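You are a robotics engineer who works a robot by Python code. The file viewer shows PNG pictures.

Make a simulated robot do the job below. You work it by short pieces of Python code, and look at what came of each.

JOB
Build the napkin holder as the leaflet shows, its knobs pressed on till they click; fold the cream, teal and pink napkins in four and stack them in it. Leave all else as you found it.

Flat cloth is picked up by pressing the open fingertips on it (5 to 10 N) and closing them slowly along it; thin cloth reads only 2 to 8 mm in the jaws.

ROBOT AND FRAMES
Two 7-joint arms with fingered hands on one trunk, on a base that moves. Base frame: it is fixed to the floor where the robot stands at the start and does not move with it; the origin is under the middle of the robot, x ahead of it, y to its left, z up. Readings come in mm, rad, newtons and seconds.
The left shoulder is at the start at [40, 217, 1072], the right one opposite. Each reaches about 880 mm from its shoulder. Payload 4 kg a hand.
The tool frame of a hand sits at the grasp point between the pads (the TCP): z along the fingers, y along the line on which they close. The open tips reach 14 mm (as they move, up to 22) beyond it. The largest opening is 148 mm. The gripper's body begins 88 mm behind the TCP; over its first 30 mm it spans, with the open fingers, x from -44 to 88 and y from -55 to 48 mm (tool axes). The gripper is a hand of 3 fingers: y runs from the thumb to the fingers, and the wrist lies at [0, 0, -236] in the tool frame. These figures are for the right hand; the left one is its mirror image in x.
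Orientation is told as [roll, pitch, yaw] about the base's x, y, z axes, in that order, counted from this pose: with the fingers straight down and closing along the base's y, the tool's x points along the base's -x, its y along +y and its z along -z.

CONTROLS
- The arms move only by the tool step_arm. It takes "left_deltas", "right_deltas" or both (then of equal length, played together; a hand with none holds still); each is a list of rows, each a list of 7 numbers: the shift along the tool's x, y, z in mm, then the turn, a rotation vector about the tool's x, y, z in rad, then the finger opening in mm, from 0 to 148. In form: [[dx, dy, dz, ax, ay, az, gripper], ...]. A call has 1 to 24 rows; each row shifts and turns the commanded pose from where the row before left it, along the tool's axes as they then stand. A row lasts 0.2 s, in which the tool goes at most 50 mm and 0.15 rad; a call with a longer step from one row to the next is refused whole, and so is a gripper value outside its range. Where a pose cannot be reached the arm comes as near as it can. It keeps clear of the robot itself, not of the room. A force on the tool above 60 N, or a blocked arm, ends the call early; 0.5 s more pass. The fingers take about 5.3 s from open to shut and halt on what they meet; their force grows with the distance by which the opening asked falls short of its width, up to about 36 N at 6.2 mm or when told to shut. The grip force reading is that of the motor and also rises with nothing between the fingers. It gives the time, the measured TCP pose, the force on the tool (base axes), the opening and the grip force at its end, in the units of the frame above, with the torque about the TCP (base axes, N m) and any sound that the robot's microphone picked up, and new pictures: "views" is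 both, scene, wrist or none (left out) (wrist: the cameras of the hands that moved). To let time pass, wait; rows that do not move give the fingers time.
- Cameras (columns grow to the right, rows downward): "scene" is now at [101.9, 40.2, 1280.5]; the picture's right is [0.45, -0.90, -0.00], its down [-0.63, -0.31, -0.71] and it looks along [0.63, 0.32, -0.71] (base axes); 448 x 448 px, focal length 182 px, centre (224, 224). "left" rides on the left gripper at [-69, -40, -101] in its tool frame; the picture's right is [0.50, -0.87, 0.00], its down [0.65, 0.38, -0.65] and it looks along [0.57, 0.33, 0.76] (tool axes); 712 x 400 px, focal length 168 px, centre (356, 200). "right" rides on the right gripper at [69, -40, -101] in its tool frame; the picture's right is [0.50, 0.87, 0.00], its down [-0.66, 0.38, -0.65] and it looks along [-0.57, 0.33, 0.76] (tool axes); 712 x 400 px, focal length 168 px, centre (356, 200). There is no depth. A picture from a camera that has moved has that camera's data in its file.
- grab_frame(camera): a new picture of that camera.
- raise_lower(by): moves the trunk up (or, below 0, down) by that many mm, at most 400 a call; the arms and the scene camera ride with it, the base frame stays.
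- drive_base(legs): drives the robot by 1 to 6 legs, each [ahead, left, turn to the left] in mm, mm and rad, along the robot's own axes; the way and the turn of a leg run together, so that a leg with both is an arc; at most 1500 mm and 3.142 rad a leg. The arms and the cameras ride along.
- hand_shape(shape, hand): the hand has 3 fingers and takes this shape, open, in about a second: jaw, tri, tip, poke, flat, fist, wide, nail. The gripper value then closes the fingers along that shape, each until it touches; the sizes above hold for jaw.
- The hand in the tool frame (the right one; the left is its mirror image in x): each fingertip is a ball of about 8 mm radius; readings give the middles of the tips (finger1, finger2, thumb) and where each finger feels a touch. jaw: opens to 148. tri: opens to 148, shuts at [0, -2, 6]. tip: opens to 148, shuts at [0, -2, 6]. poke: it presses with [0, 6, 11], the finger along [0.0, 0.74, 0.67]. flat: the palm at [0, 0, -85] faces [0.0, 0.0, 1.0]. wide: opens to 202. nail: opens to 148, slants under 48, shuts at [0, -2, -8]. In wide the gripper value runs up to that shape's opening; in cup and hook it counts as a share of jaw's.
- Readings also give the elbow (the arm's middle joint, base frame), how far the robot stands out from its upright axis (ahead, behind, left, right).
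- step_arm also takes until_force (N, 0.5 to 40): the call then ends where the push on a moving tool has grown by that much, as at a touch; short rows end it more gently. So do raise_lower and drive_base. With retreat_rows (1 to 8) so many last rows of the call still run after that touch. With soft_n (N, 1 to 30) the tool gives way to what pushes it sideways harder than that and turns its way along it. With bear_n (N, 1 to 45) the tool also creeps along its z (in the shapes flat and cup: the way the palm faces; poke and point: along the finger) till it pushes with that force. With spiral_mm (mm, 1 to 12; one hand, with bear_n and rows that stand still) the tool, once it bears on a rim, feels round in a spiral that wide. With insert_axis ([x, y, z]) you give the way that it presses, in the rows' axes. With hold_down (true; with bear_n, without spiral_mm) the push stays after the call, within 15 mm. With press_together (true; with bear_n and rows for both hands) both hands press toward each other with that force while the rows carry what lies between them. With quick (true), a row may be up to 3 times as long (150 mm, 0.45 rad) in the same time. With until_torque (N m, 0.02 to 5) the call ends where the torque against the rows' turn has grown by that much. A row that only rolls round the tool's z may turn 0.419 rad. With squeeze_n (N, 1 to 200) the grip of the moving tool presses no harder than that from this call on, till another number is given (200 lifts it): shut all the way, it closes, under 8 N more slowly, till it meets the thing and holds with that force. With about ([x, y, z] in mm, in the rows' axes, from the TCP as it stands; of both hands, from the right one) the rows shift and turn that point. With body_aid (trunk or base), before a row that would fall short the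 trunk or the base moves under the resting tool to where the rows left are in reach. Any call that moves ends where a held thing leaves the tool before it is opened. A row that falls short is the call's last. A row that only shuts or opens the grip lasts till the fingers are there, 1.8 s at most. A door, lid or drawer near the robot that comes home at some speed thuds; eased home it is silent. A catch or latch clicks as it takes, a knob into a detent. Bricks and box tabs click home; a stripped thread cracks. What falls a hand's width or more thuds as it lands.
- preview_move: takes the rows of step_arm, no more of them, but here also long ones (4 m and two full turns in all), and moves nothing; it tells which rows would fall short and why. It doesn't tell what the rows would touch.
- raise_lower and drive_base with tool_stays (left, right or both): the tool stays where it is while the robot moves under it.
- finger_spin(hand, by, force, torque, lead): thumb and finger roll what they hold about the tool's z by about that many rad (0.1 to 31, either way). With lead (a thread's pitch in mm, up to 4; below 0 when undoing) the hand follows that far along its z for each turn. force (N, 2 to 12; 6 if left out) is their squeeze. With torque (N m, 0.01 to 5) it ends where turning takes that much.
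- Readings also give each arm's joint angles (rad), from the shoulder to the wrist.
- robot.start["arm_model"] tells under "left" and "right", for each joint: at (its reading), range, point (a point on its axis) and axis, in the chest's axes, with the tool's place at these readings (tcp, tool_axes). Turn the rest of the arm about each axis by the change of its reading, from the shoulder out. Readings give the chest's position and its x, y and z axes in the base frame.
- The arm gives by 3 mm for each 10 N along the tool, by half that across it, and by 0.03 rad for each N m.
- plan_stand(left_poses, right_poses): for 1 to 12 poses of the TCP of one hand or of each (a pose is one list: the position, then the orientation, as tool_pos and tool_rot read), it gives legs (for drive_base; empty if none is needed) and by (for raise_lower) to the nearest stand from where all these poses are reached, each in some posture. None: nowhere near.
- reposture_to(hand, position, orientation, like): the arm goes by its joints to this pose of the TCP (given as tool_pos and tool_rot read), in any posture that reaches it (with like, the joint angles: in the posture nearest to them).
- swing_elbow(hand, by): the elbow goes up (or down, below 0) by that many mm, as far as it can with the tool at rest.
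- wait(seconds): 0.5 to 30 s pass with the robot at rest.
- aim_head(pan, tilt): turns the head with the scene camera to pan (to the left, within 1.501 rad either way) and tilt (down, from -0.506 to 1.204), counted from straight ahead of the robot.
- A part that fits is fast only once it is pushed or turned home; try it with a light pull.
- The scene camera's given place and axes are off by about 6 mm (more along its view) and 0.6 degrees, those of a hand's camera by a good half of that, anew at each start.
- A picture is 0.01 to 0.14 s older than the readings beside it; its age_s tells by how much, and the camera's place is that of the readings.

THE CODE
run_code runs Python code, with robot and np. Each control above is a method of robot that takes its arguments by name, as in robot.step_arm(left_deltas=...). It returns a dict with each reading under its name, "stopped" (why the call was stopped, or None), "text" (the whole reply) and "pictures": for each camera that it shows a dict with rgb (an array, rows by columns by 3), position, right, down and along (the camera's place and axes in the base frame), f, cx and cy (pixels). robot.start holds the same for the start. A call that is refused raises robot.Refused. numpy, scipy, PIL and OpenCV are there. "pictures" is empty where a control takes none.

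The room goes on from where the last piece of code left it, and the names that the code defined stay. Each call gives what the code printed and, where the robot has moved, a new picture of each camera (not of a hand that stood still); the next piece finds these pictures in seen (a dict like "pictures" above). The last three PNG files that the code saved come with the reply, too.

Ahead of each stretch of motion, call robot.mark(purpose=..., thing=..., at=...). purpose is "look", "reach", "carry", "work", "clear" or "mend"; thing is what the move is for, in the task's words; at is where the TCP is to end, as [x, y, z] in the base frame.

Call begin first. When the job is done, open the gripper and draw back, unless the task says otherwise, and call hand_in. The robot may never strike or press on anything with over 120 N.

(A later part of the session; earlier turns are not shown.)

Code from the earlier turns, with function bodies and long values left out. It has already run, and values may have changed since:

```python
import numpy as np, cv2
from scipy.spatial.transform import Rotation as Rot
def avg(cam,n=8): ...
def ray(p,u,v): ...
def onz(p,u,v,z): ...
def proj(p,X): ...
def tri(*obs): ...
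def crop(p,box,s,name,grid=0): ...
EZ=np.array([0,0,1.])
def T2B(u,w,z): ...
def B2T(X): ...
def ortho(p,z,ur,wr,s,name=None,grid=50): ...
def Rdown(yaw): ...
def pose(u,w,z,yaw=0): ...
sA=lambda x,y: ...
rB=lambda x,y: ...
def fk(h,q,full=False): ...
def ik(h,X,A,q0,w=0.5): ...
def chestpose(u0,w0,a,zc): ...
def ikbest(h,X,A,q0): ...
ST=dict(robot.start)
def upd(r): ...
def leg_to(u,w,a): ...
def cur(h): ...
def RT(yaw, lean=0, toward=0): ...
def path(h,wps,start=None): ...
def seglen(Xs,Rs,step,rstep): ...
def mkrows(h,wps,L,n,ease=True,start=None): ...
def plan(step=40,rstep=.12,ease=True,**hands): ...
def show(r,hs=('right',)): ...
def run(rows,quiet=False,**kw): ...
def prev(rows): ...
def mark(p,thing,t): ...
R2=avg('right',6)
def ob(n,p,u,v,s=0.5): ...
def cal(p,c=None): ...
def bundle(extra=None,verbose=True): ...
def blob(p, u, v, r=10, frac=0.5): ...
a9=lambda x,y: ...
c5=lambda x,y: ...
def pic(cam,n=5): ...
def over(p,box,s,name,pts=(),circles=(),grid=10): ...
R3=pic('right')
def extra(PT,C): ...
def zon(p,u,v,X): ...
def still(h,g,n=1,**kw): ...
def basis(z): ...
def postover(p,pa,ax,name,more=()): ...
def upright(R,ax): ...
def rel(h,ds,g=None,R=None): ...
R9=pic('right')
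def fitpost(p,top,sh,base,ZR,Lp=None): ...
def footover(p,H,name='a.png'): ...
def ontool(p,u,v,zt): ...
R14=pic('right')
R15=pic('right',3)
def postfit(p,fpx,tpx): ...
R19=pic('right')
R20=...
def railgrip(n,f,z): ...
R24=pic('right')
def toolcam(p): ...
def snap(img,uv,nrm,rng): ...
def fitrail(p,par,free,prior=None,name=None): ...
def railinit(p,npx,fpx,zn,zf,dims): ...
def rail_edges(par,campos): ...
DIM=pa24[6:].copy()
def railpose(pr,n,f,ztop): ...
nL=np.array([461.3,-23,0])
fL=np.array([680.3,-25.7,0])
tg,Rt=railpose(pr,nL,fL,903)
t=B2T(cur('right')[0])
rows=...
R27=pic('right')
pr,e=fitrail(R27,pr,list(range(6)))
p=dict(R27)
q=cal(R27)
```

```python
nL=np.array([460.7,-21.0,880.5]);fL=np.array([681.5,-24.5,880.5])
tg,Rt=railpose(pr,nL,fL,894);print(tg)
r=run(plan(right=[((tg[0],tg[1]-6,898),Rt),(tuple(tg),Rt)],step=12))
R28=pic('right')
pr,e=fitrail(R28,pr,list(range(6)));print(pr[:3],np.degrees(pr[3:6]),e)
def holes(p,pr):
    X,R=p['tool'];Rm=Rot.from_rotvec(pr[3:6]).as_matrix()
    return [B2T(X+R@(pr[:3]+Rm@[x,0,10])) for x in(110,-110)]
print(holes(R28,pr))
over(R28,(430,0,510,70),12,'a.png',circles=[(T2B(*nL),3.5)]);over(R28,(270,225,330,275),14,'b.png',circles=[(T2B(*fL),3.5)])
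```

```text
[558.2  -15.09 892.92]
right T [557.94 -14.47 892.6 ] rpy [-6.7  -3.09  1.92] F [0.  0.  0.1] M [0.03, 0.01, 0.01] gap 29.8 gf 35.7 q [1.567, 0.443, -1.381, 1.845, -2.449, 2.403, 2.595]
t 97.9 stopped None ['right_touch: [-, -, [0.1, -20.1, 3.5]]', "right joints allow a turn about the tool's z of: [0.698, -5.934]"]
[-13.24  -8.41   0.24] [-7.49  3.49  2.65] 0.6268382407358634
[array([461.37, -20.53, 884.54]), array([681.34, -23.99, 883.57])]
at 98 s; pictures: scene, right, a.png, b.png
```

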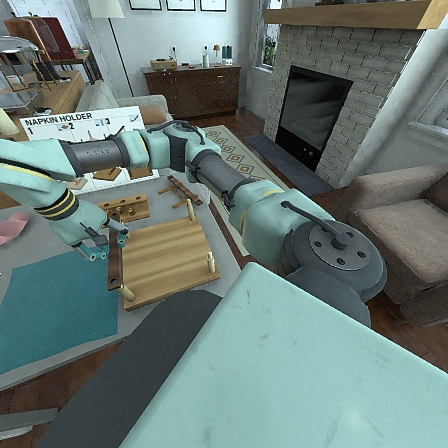

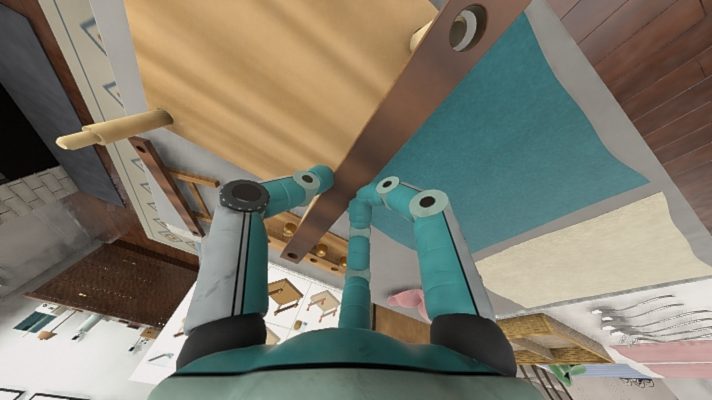

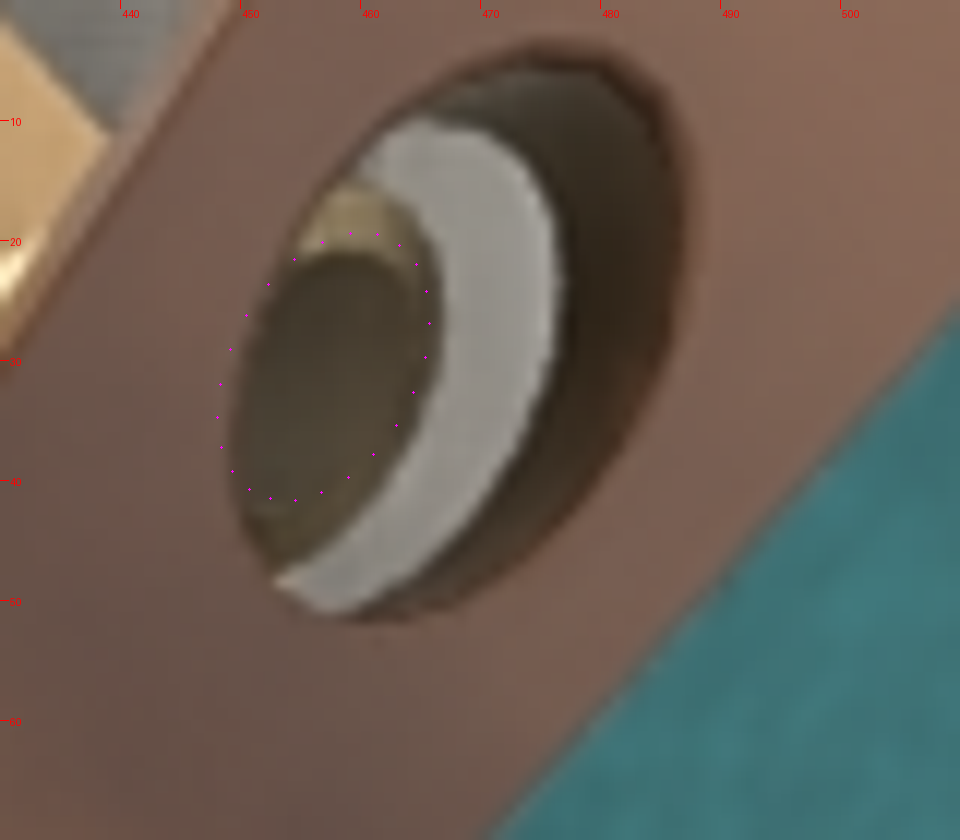

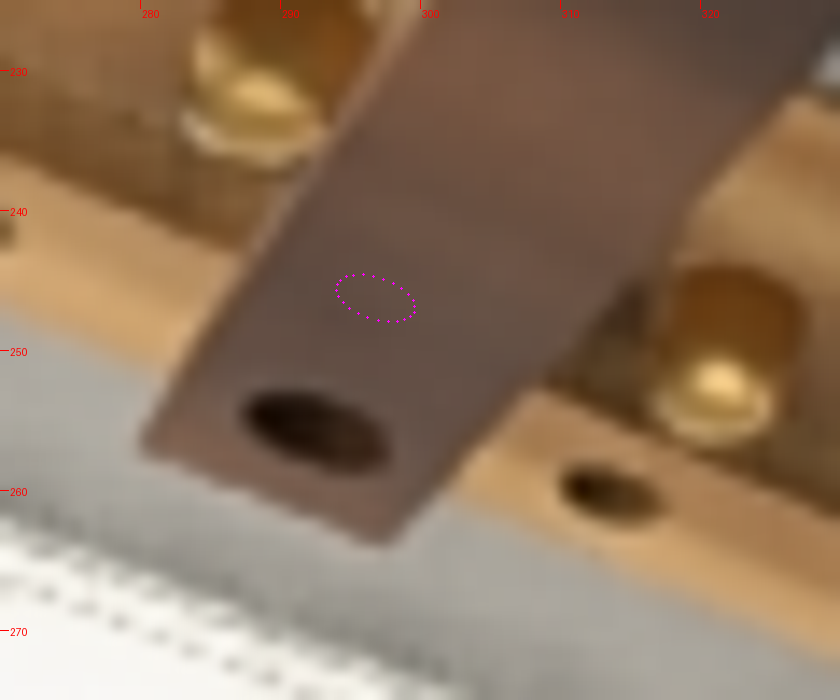

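```python
mark('work','rail',(558,-15,866))
r=run(rel('right',[(0,-0.5,-2)]+[(0,0,-3)]*5),until_force=4)
R29=pic('right')
pr2,e=fitrail(R29,pr,list(range(6)));print(pr2[:3],np.degrees(pr2[3:6]),e,holes(R29,pr2))
over(R29,(430,0,510,70),10,'a.png',circles=[(T2B(*nL),3.5)]);over(R29,(270,225,330,275),14,'b.png',circles=[(T2B(*fL),3.5)])
```

```text
right T [557.79 -15.07 875.3 ] rpy [-6.7  -3.09  1.92] F [-0.87 -0.5   0.6 ] M [0.16, -0.08, 0.03] gap 29.8 gf 35.8 q [1.531, 0.447, -1.386, 1.855, -2.468, 2.379, 2.613]
t 99.6 stopped None ['right_touch: [-, -, [-0.6, -20.3, 3.4]]', "right joints allow a turn about the tool's z of: [0.698, -5.934]"]
[-11.11  -7.21   3.17] [-8.94  1.16  3.28] 1.0314481353640288 [array([459.73, -19.13, 859.66]), array([679.53, -24.49, 867.57])]
at 100 s; pictures: scene, right, a.png, b.png
```

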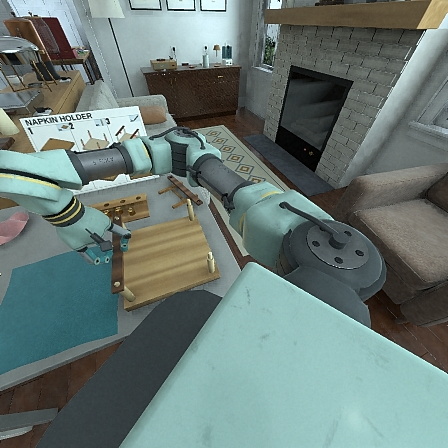

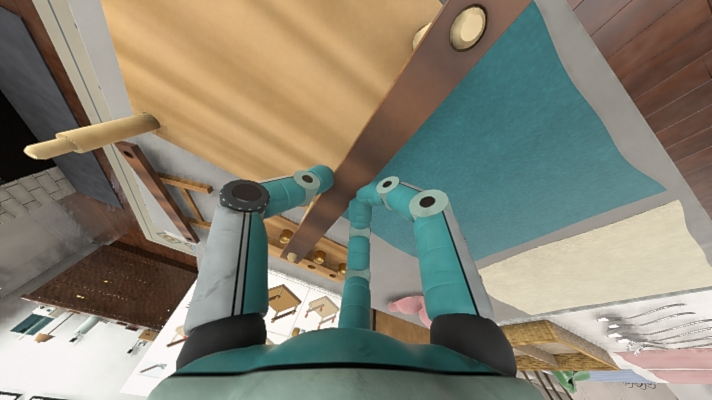

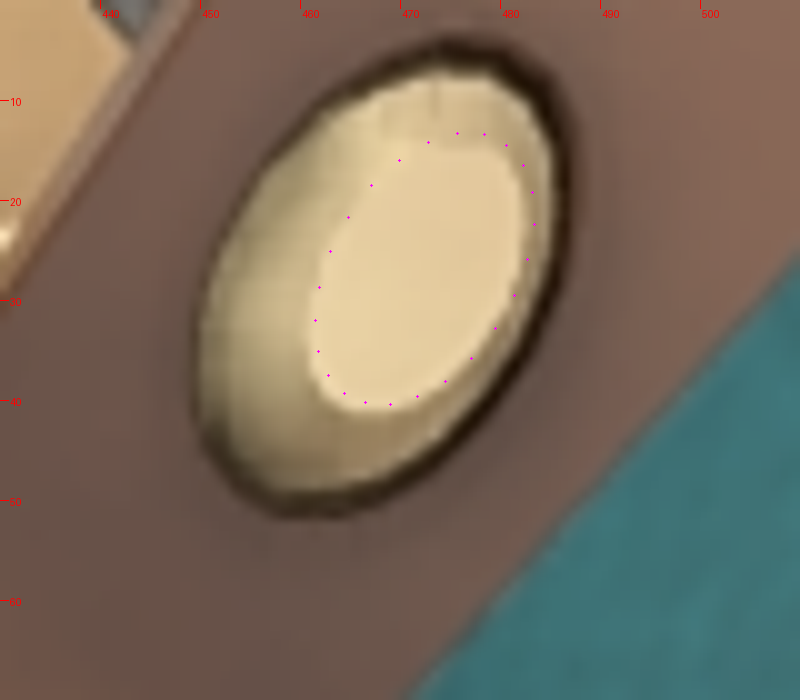

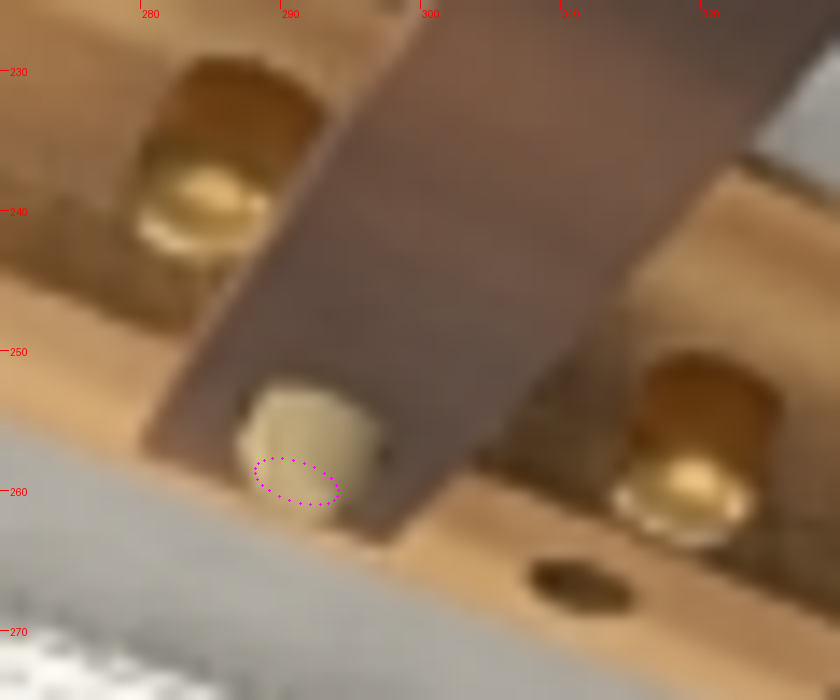

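```python
r=run(rel('right',[(0,0,-2.5)]*6),until_force=4)
print('rail bottom z',holes({'tool':cur('right')},pr))
mark('clear','rail',(558,-15,915))
r=still('right',56,1,quiet=True)
t=B2T(cur('right')[0]);Rn=cur('right')[1]
R30=pic('right',3)
tg,Rr=railgrip(np.array([769.3,-298.3,784]),np.array([977,-229.2,784]),828);print(tg)
mark('reach','rail',(tg[0],tg[1],785))
r=run(plan(right=[((t[0],t[1],895),Rn,56),((t[0]+25,t[1]-25,922),RT(5),56),((740,-180,922),Rr,52),((tg[0]-25,tg[1]+14,885),Rr,52),(tuple(tg),Rr,52)],step=38))
R31=pic('right')
crop(R31,(270,0,540,280),4,'a.png',10)
```

```text
right T [558.06 -14.96 868.  ] rpy [-6.7  -3.21  1.92] F [ 0.2 -0.3  1.2] M [0.06, 0.05, 0.01] gap 29.8 gf 35.7 q [1.517, 0.449, -1.391, 1.857, -2.477, 2.368, 2.618]
t 101.2 stopped stopped in row 6 (right hand): the force on the tool changed by as much as was asked; the commanded pose now lies on the row's line, as far along as the tool got ['right_touch: [-, -, [0.9, -19.5, 3.6]]', "right joints allow a turn about the tool's z of: [0.698, -5.934]", "stopped in row 6 (right hand): the force on the tool changed by as much as was asked; the commanded pose now lies on the row's line, as far along as the tool got"]
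rail bottom z [array([461.5 , -21.01, 859.75]), array([681.48, -24.48, 859.22])]
[ 861.61 -260.74  828.  ]
right T [ 861.98 -261.65  828.2 ] rpy [ 0.    0.11 18.6 ] F [-0.22 -0.01  0.3 ] M [0.02, -0.04, 0.01] gap 52.5 gf 0.1 q [1.532, 0.862, -1.506, 0.941, -2.236, 1.929, 1.264]
t 106.3 stopped None ["right joints allow a turn about the tool's z of: [1.92, -4.363]"]
at 106 s; pictures: scene, right, a.png
```

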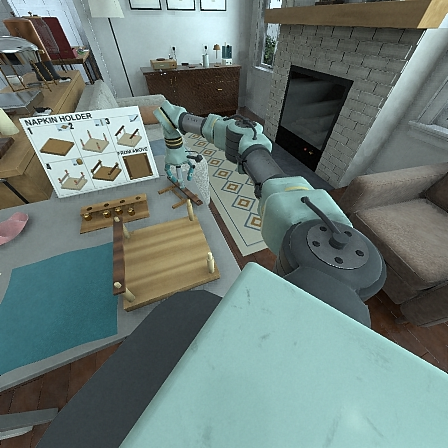

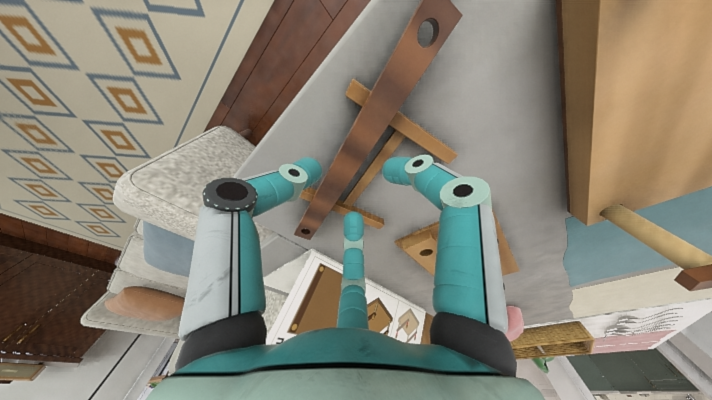

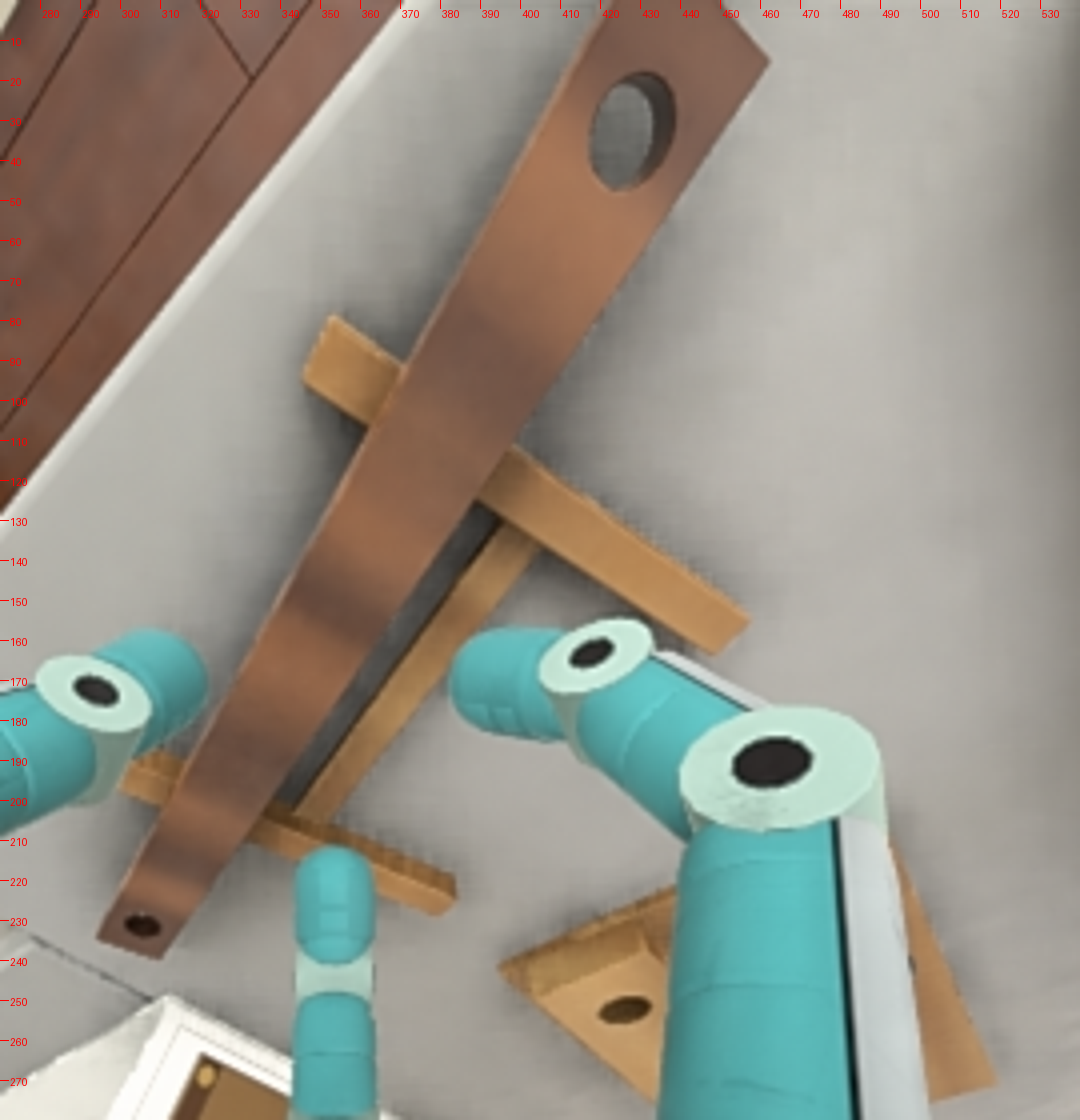

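```python
X,R=R31['tool'];up=R.T@EZ
pa,e=fitrail(R31,railinit(R31,(428.2,32.6),(305.6,231.2),44.4,44.4,DIM),list(range(6)),prior=lambda pp:(Rot.from_rotvec(pp[3:6]).as_matrix()[:,:2].T@up)/0.001)
n,f=holes(R31,pa);print(n,f,e)
tg,Rr=railgrip(n,f,785.3);print(tg)
r=run(plan(right=[((tg[0],tg[1],812),Rr,52),(tuple(tg),Rr,52)],step=12),until_force=6)
if not r['stopped']:
    r=still('right',0,1);print(ST['right_fingertips'])
    mark('carry','rail',(555,-238,868))
    r=run(rel('right',[(0,0,6),(0,0,10),(0,0,14)]),views='wrist')
    R32=pic('right');crop(R32,(270,0,540,280),4,'a.png',10)
```

```text
[ 769.45 -297.3   773.58] [ 978.49 -228.73  773.57] 0.6346711018574694
[ 862.44 -259.95  785.3 ]
right T [ 861.32 -259.41  784.9 ] rpy [ 0.    0.23 18.08] F [0.49 0.12 0.1 ] M [-0.04, 0.07, 0.02] gap 52.5 gf 0.1 q [1.44, 0.848, -1.473, 0.923, -2.217, 1.836, 1.312]
t 108.4 stopped None ["right joints allow a turn about the tool's z of: [1.92, -4.363]"]
right T [ 861.42 -259.67  785.  ] rpy [ 0.    0.23 18.08] F [-0.08 -0.18  0.2 ] M [0.04, 0.02, 0.02] gap 28.2 gf 36.0 q [1.44, 0.848, -1.473, 0.923, -2.217, 1.836, 1.311]
t 110.4 stopped None ['left_mean force: [1.09, -0.5, -0.2]', 'right_mean force: [0.23, 0.02, 0.26]', 'right_touch: [[3.1, 7.4, 1.1], [-3.3, 7.2, 1.2], [0.5, -19.3, 4.9]]', "right joints allow a turn about the tool's z of: [1.92, -4.363]"]
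[[5.6, 9.6, -0.4], [-5.7, 9.0, 0.2], [-0.6, -24.2, 5.3]]
right T [ 861.86 -259.42  815.9 ] rpy [ 0.    0.23 18.08] F [-0.24 -0.55 -1.3 ] M [0.1, 0.01, -0.01] gap 28.2 gf 36.1 q [1.506, 0.855, -1.499, 0.935, -2.229, 1.901, 1.286]
t 111.5 stopped None ['right_touch: [[3.0, 7.3, 1.3], [-3.5, 7.3, 1.1], [0.1, -18.9, 4.7]]', "right joints allow a turn about the tool's z of: [1.92, -4.363]"]
at 111 s; pictures: scene, right, a.png
```

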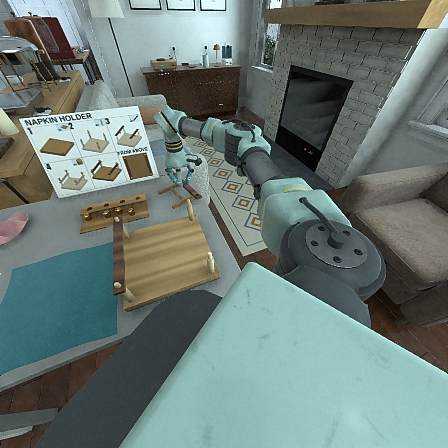

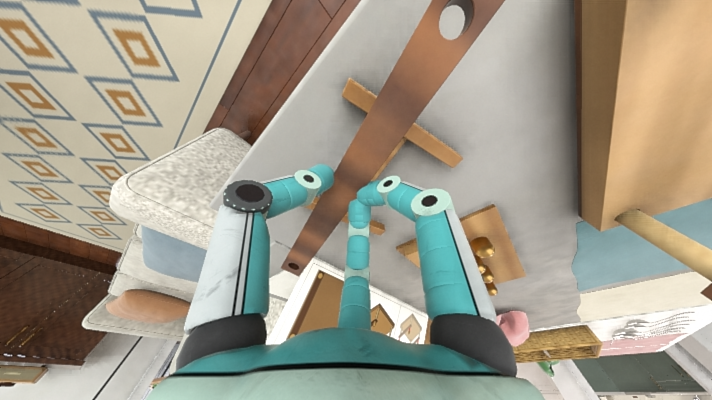

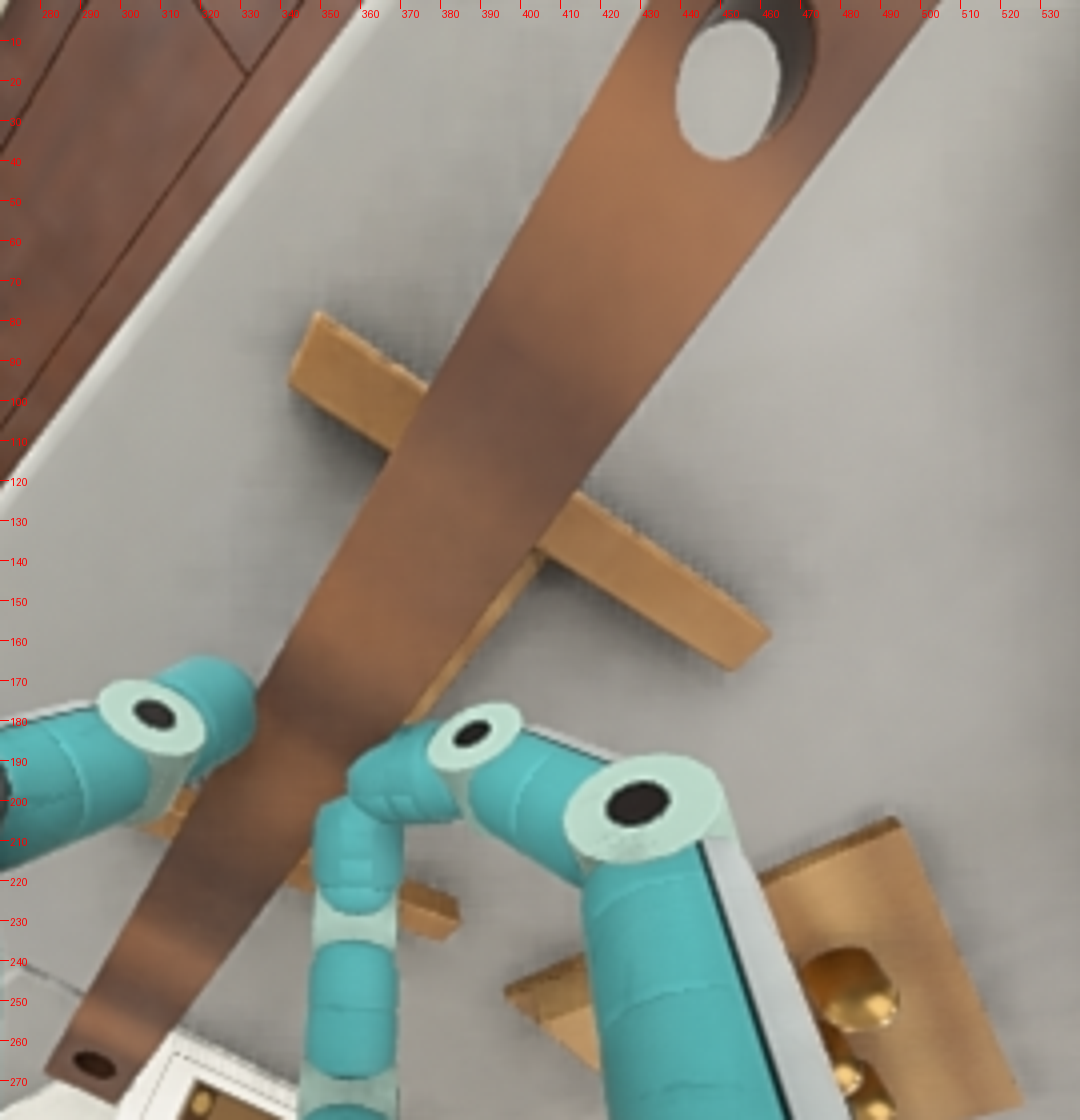

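```python
pr,e=fitrail(R32,railinit(R32,(456.5,15.5),(293.7,266),0,-5,DIM),list(range(6)),name='b.png');print(pr[:3],np.degrees(pr[3:6]),e)
nR=np.array([456.3,-242.3,880.5]);fR=np.array([677,-244.8,880.5])
tg,Rt=railpose(pr,nR,fR,903);print(tg)
t=B2T(cur('right')[0])
rows=plan(right=[((t[0]-3,t[1],870),None),((t[0]-45,t[1]-5,925),None),((680,-272,928),Rt),((tg[0],tg[1]-34,906),Rt)],step=35);tx=prev(rows)
if e<1 and 'every row' in tx:
    r=run(rows)
    R33=pic('right')
    over(R33,(270,0,540,280),4,'a.png',circles=[(T2B(*nR),3),(T2B(*fR),3)])
```

```text
[-11.34  -8.4   -2.09] [-10.69  -1.62   0.08] 0.3848467146239389
[ 555.31 -235.54  899.71]
preview 12 rows: every row is in reach
right fingertips at the last pose, as now bent (base frame): [[608.0, -20.0, 902.0], [617.0, -16.0, 902.0], [626.0, -49.0, 904.0]]
right T [ 554.71 -269.46  904.8 ] rpy [-10.71   1.32  -0.88] F [ 0.06 -0.35  0.1 ] M [0.09, 0.05, -0.01] gap 28.2 gf 35.7 q [1.644, 1.141, -1.407, 2.328, -2.258, 2.429, 2.435]
t 114.3 stopped None ['right_touch: [[2.5, 6.8, 1.9], [-2.7, 6.5, 1.2], [-0.4, -18.4, 4.8]]', "right joints allow a turn about the tool's z of: [0.873, -5.585]"]
at 114 s; pictures: scene, right, b.png, a.png
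```

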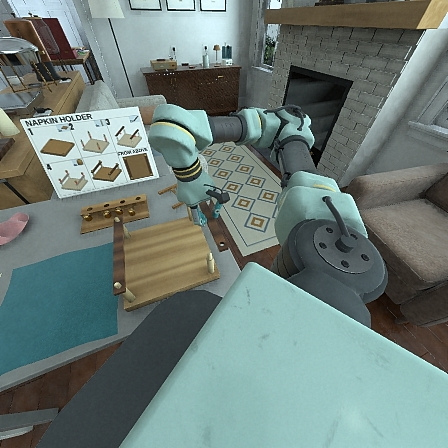

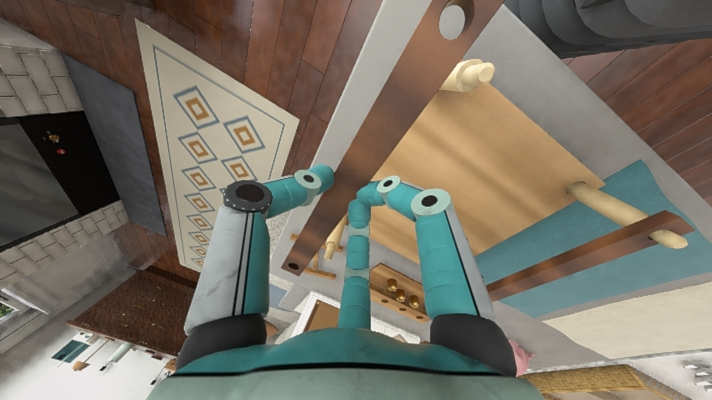

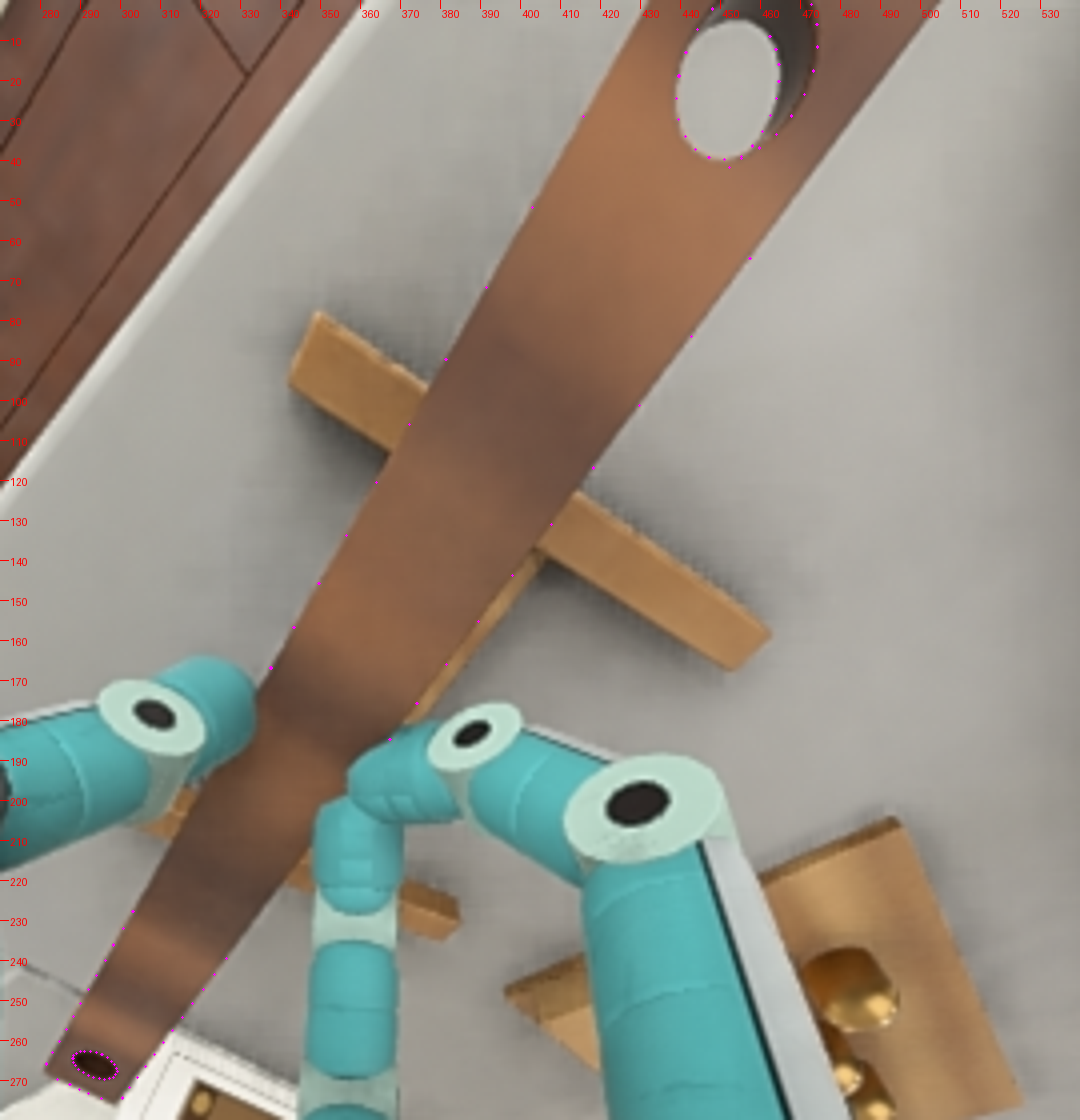

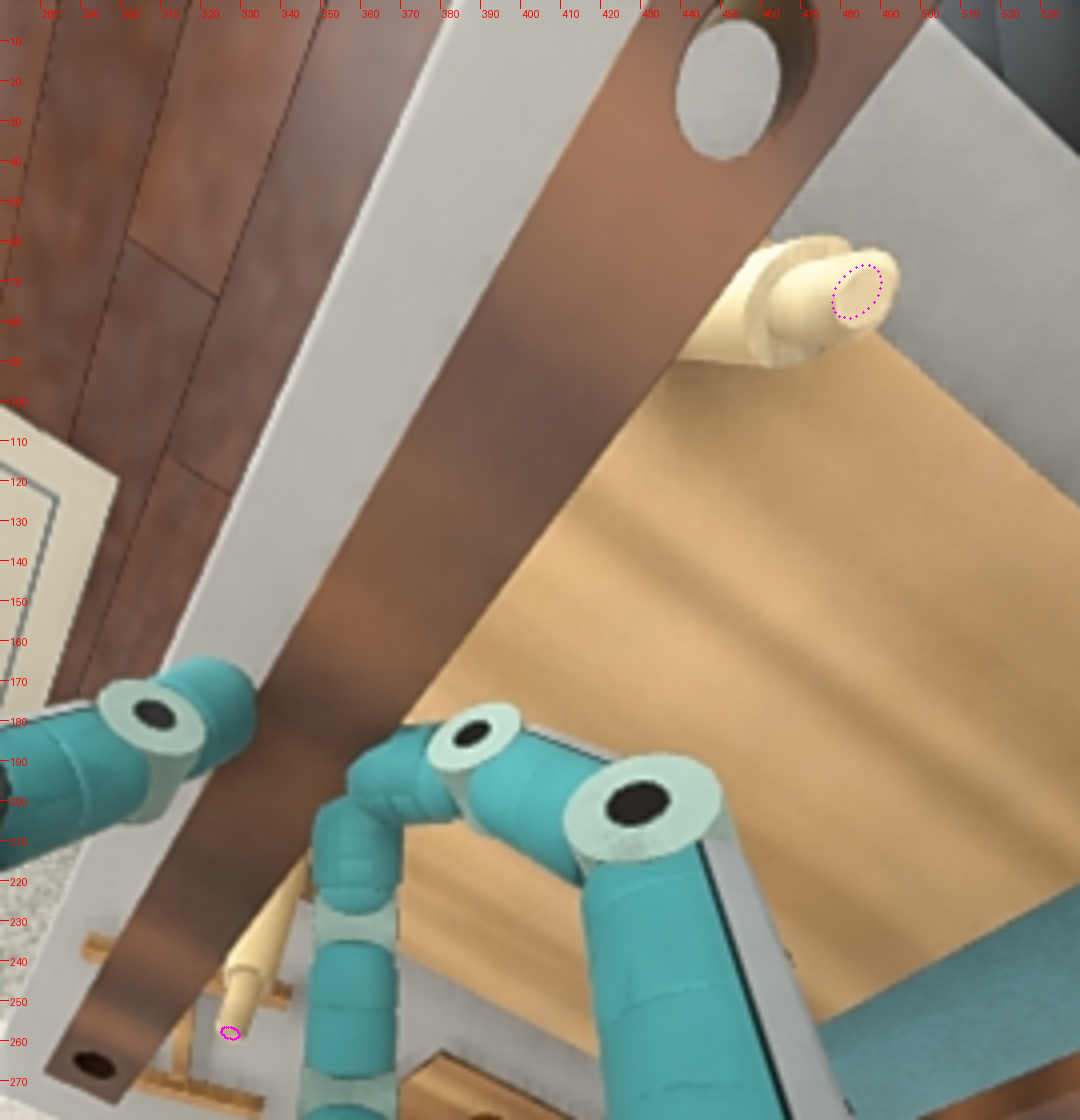

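```python
q=cal(R33)
nR=B2T(onz(q,486.5,73.8,880.5));fR=B2T(onz(q,327.8,258.3,880.5));print(nR,fR,np.linalg.norm(nR-fR))
tg,Rt=railpose(pr,nR,fR,894);print(tg)
r=run(plan(right=[((tg[0],tg[1]-6,897),Rt),(tuple(tg),Rt)],step=12))
R34=pic('right')
print(holes(R34,pr))
over(R34,(420,0,500,70),12,'a.png',circles=[(T2B(*nR),3.5)])
```

```text
[ 455.92 -240.94  880.5 ] [ 676.82 -244.68  880.5 ] 220.9288853976852
[ 555.08 -234.74  890.71]
right T [ 555.43 -234.04  890.7 ] rpy [-10.77   1.38  -0.88] F [-1.   -0.55  0.1 ] M [0.18, -0.11, 0.04] gap 28.2 gf 36.2 q [1.587, 1.031, -1.396, 2.286, -2.278, 2.402, 2.517]
t 115.7 stopped None ['right_touch: [[3.0, 6.7, 1.2], [-2.7, 6.8, 1.0], [-0.4, -19.0, 4.5]]', "right joints allow a turn about the tool's z of: [0.698, -5.76]"]
[array([ 456.79, -240.54,  883.6 ]), array([ 676.76, -243.63,  884.51])]
at 116 s; pictures: scene, right, a.png
```

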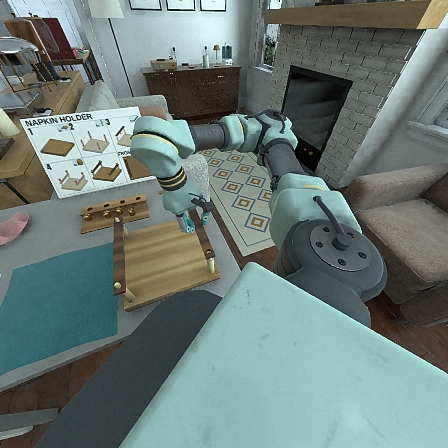

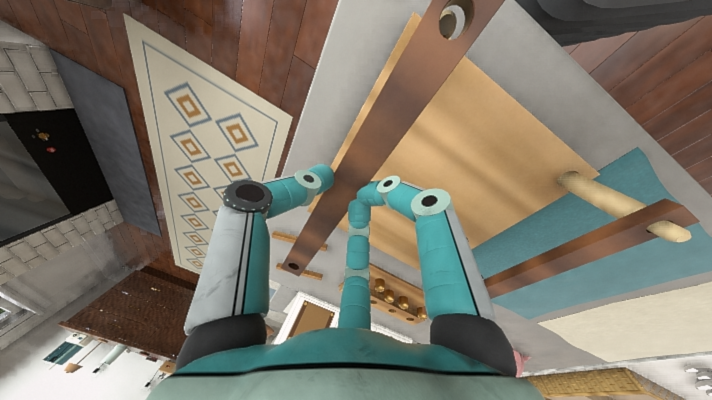

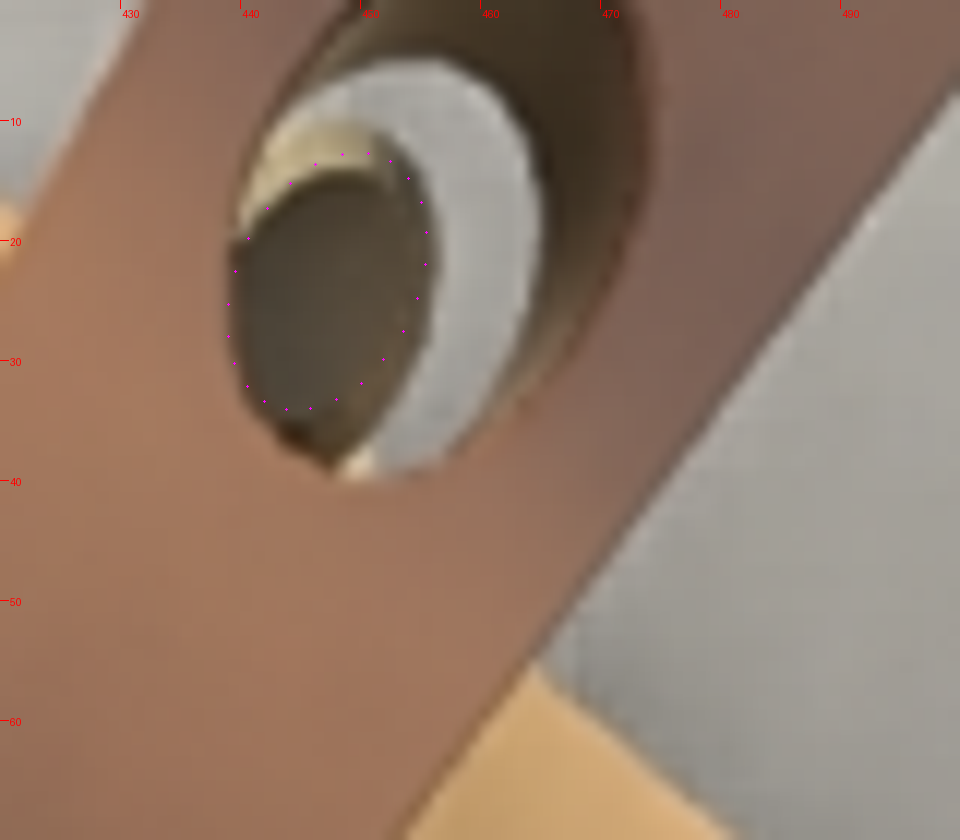

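```python
mark('work','rail',(555,-235,866))
r=run(rel('right',[(-.2,-0.7,-2)]+[(0,0,-3)]*10),until_force=4)
R35=pic('right');print(holes(R35,pr))
over(R35,(270,0,540,290),4,'a.png',circles=[(T2B(*nR),3.5),(T2B(*fR),3.5)])
```

```text
right T [ 555.29 -234.63  866.5 ] rpy [-10.77   1.38  -0.88] F [-0.09  0.04  1.5 ] M [0.01, -0.01, 0.01] gap 28.2 gf 36.2 q [1.52, 1.037, -1.405, 2.297, -2.313, 2.351, 2.548]
t 118.3 stopped stopped in row 11 (right hand): the force on the tool changed by as much as was asked; the commanded pose now lies on the row's line, as far along as the tool got ['right_touch: [[2.2, 6.8, 1.1], [-2.6, 7.3, 1.0], [0.0, -18.5, 4.9]]', "right joints allow a turn about the tool's z of: [0.873, -5.76]", "stopped in row 11 (right hand): the force on the tool changed by as much as was asked; the commanded pose now lies on the row's line, as far along as the tool got"]
[array([ 456.64, -241.13,  859.4 ]), array([ 676.62, -244.22,  860.31])]
at 118 s; pictures: scene, right, a.png
```

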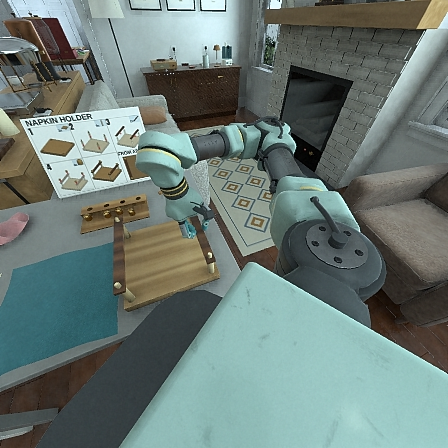

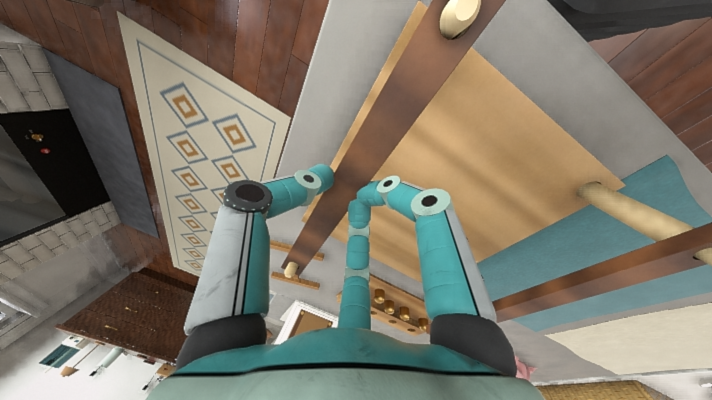

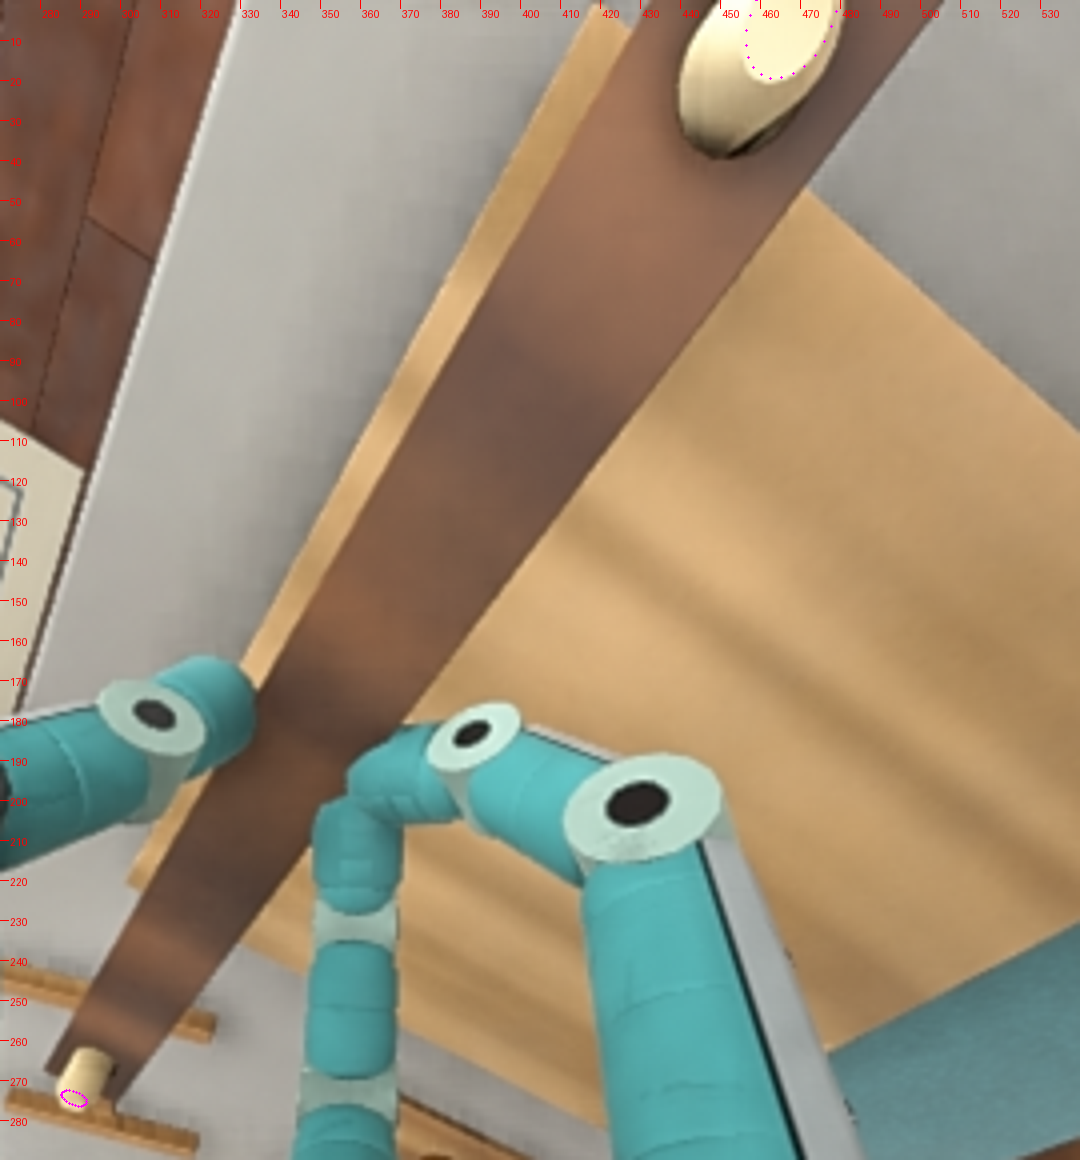

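```python
PT=bundle(extra,False)
print({n:B2T(PT[n]) for n in('trayNL','trayNR','rackFL','rackFR')})
obsK={'k4':[(R3,387.2,64.7),(R9,330,67),(R14,274,70),(R19,217,67),(R2,339.6,174)],
      'k3':[(R3,422.4,91.6),(R9,371,93),(R14,318,97),(R19,266,93),(R2,362.4,184.7)],
      'k2':[(R3,459.8,90.2),(R9,408,93),(R14,357,96),(R19,304,93),(R2,384.2,184.2)],
      'k1':[(R3,513.4,100.4),(R9,463,103),(R14,413,105),(R19,363,103),(R2,416.7,188.6)]}
KN={}
for k,l in obsK.items():
    X,e=tri(*[(cal(p),u,v) for p,u,v in l]);KN[k]=X;print(k,B2T(X),e)
crop(R20 if False else R15,(210,30,460,150),6,'a.png',10)
crop(R24,(360,180,470,290),8,'b.png',10)
crop(R31,(440,190,540,300),8,'c.png',10)
```

```text
{'trayNL': array([781.43, 136.72, 766.96]), 'trayNR': array([ 776.25, -101.51,  765.44]), 'rackFL': array([863.28, 135.89, 782.44]), 'rackFR': array([ 857.53, -103.53,  783.15])}
k4 [813.02 -41.62 776.97] [0.5, 0.6, 0.6, 0.3, 0.7]
k3 [836.78   1.84 778.08] [0.3, 0.5, 1.2, 0.4, 0.7]
k2 [836.63  45.18 776.17] [0.6, 0.7, 0.8, 0.5, 0.8]
k1 [846.65 112.3  776.82] [0.3, 0.9, 0.3, 0.2, 0.6]
at 118 s; pictures: a.png, b.png, c.png
```

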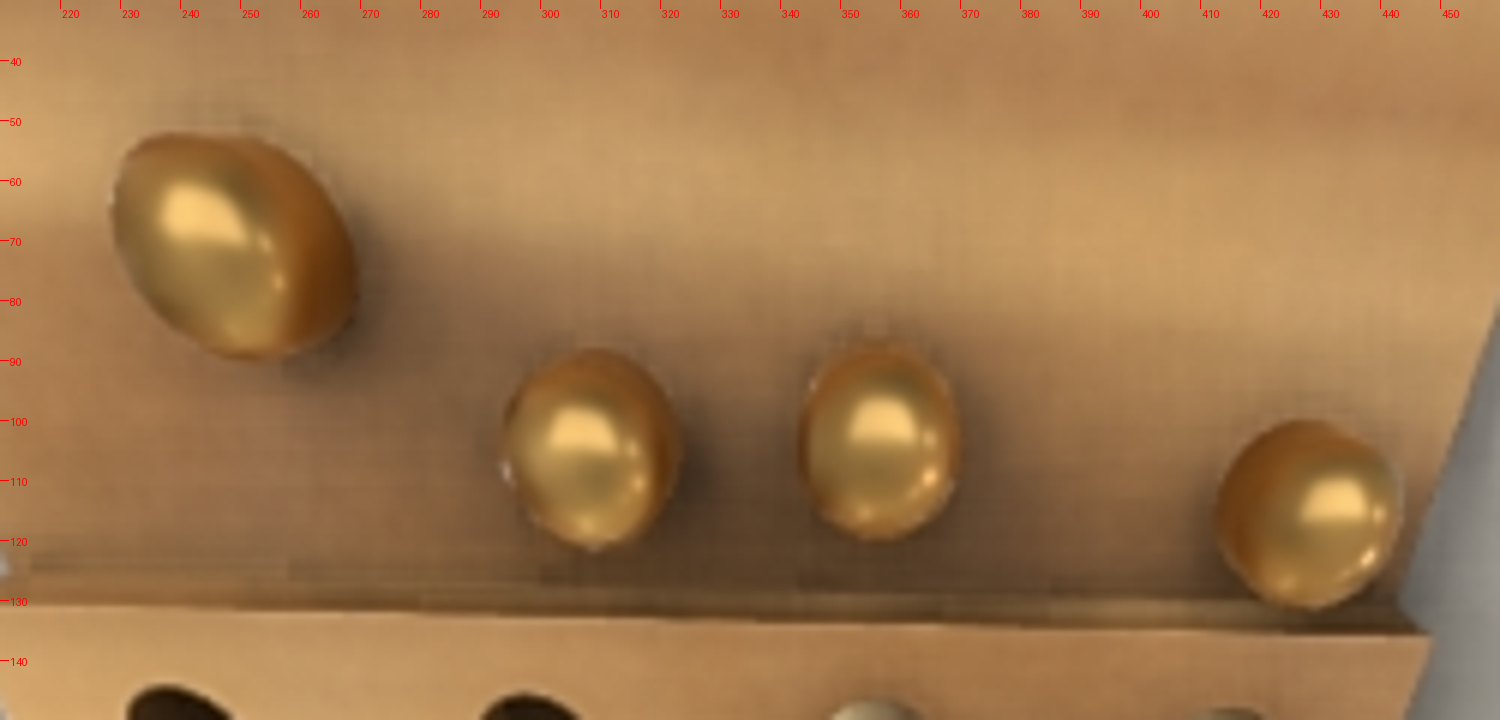

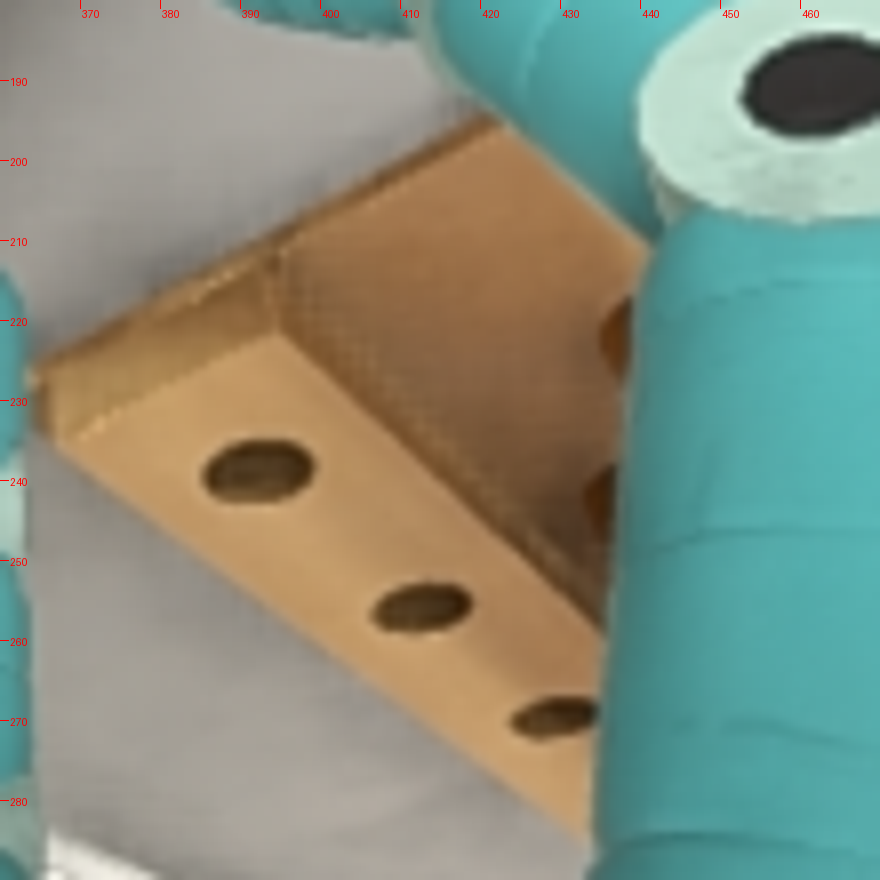

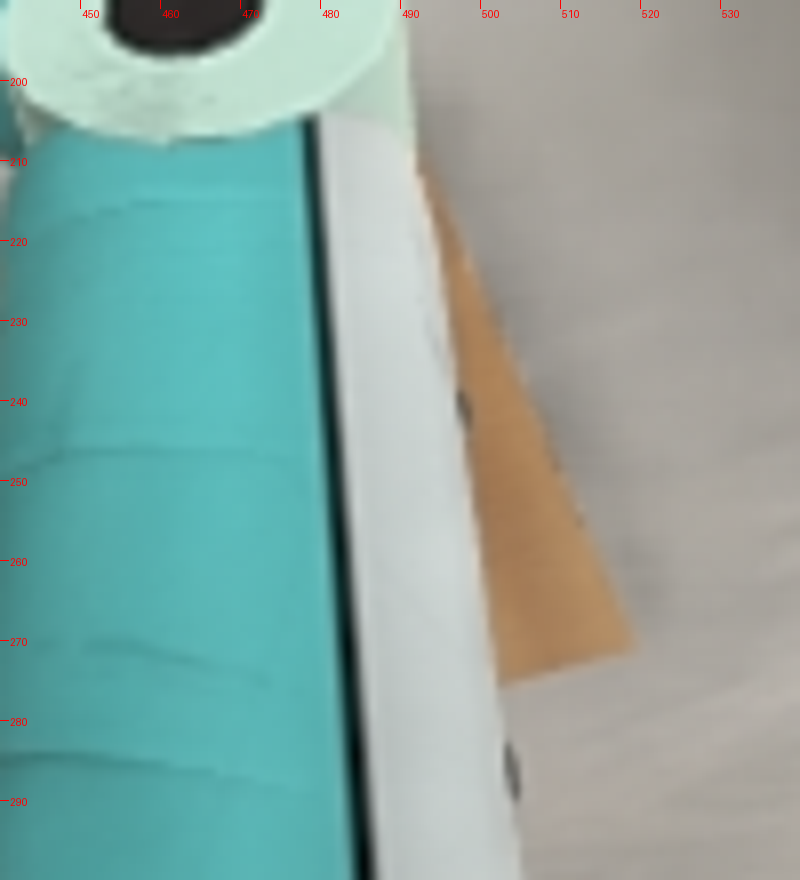

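```python
mark('clear','rail',(555,-235,915))
r=still('right',56,1,quiet=True)
t=B2T(cur('right')[0]);Rn=cur('right')[1]
def knobtcp(k,R,z,off=(0,2.5,0)):
    t=B2T(k-R@np.array(off,float));t[2]=z;return t
Rk=RT(30);tg=knobtcp(KN['k4'],Rk,815);print(tg)
rows=plan(right=[((t[0],t[1],895),Rn,56),((t[0]+25,t[1]+18,920),RT(5),56),((720,-115,915),Rk,42),((tg[0]-12,tg[1]-10,865),Rk,42),(tuple(tg),Rk,42)],step=38);tx=prev(rows)
prev(plan(right=[((t[0],t[1],920),Rn,56),((tg[0],tg[1],784),Rk,42)]))
if 'every row' in tx:
    mark('reach','knob',(tg[0],tg[1],784))
    r=run(rows)
    R36=pic('right')
    def kc(k,zs=(766,780),r_=12): return [(np.r_[k[:2],z],r_) for z in zs]
    over(R36,(290,100,460,250),7,'a.png',circles=sum([kc(k) for k in KN.values()],[]))
```

```text
[814.27 -43.79 815.  ]
preview 12 rows: every row is in reach
right fingertips at the last pose, as now bent (base frame): [[732.0, 268.0, 808.0], [770.0, 318.0, 807.0], [795.0, 261.0, 807.0]]
preview 14 rows: every row is in reach
right fingertips at the last pose, as now bent (base frame): [[732.0, 268.0, 777.0], [770.0, 318.0, 776.0], [795.0, 261.0, 776.0]]
right T [815.63 -43.94 814.  ] rpy [ 0.    0.23 29.71] F [-0.32  0.03  0.2 ] M [0.02, -0.05, 0.02] gap 42.2 gf 0.0 q [1.52, 0.422, -1.518, 0.761, -2.231, 1.892, 1.349]
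t 122.6 stopped None ["right joints allow a turn about the tool's z of: [1.745, -4.363]"]
at 123 s; pictures: scene, right, a.png
```

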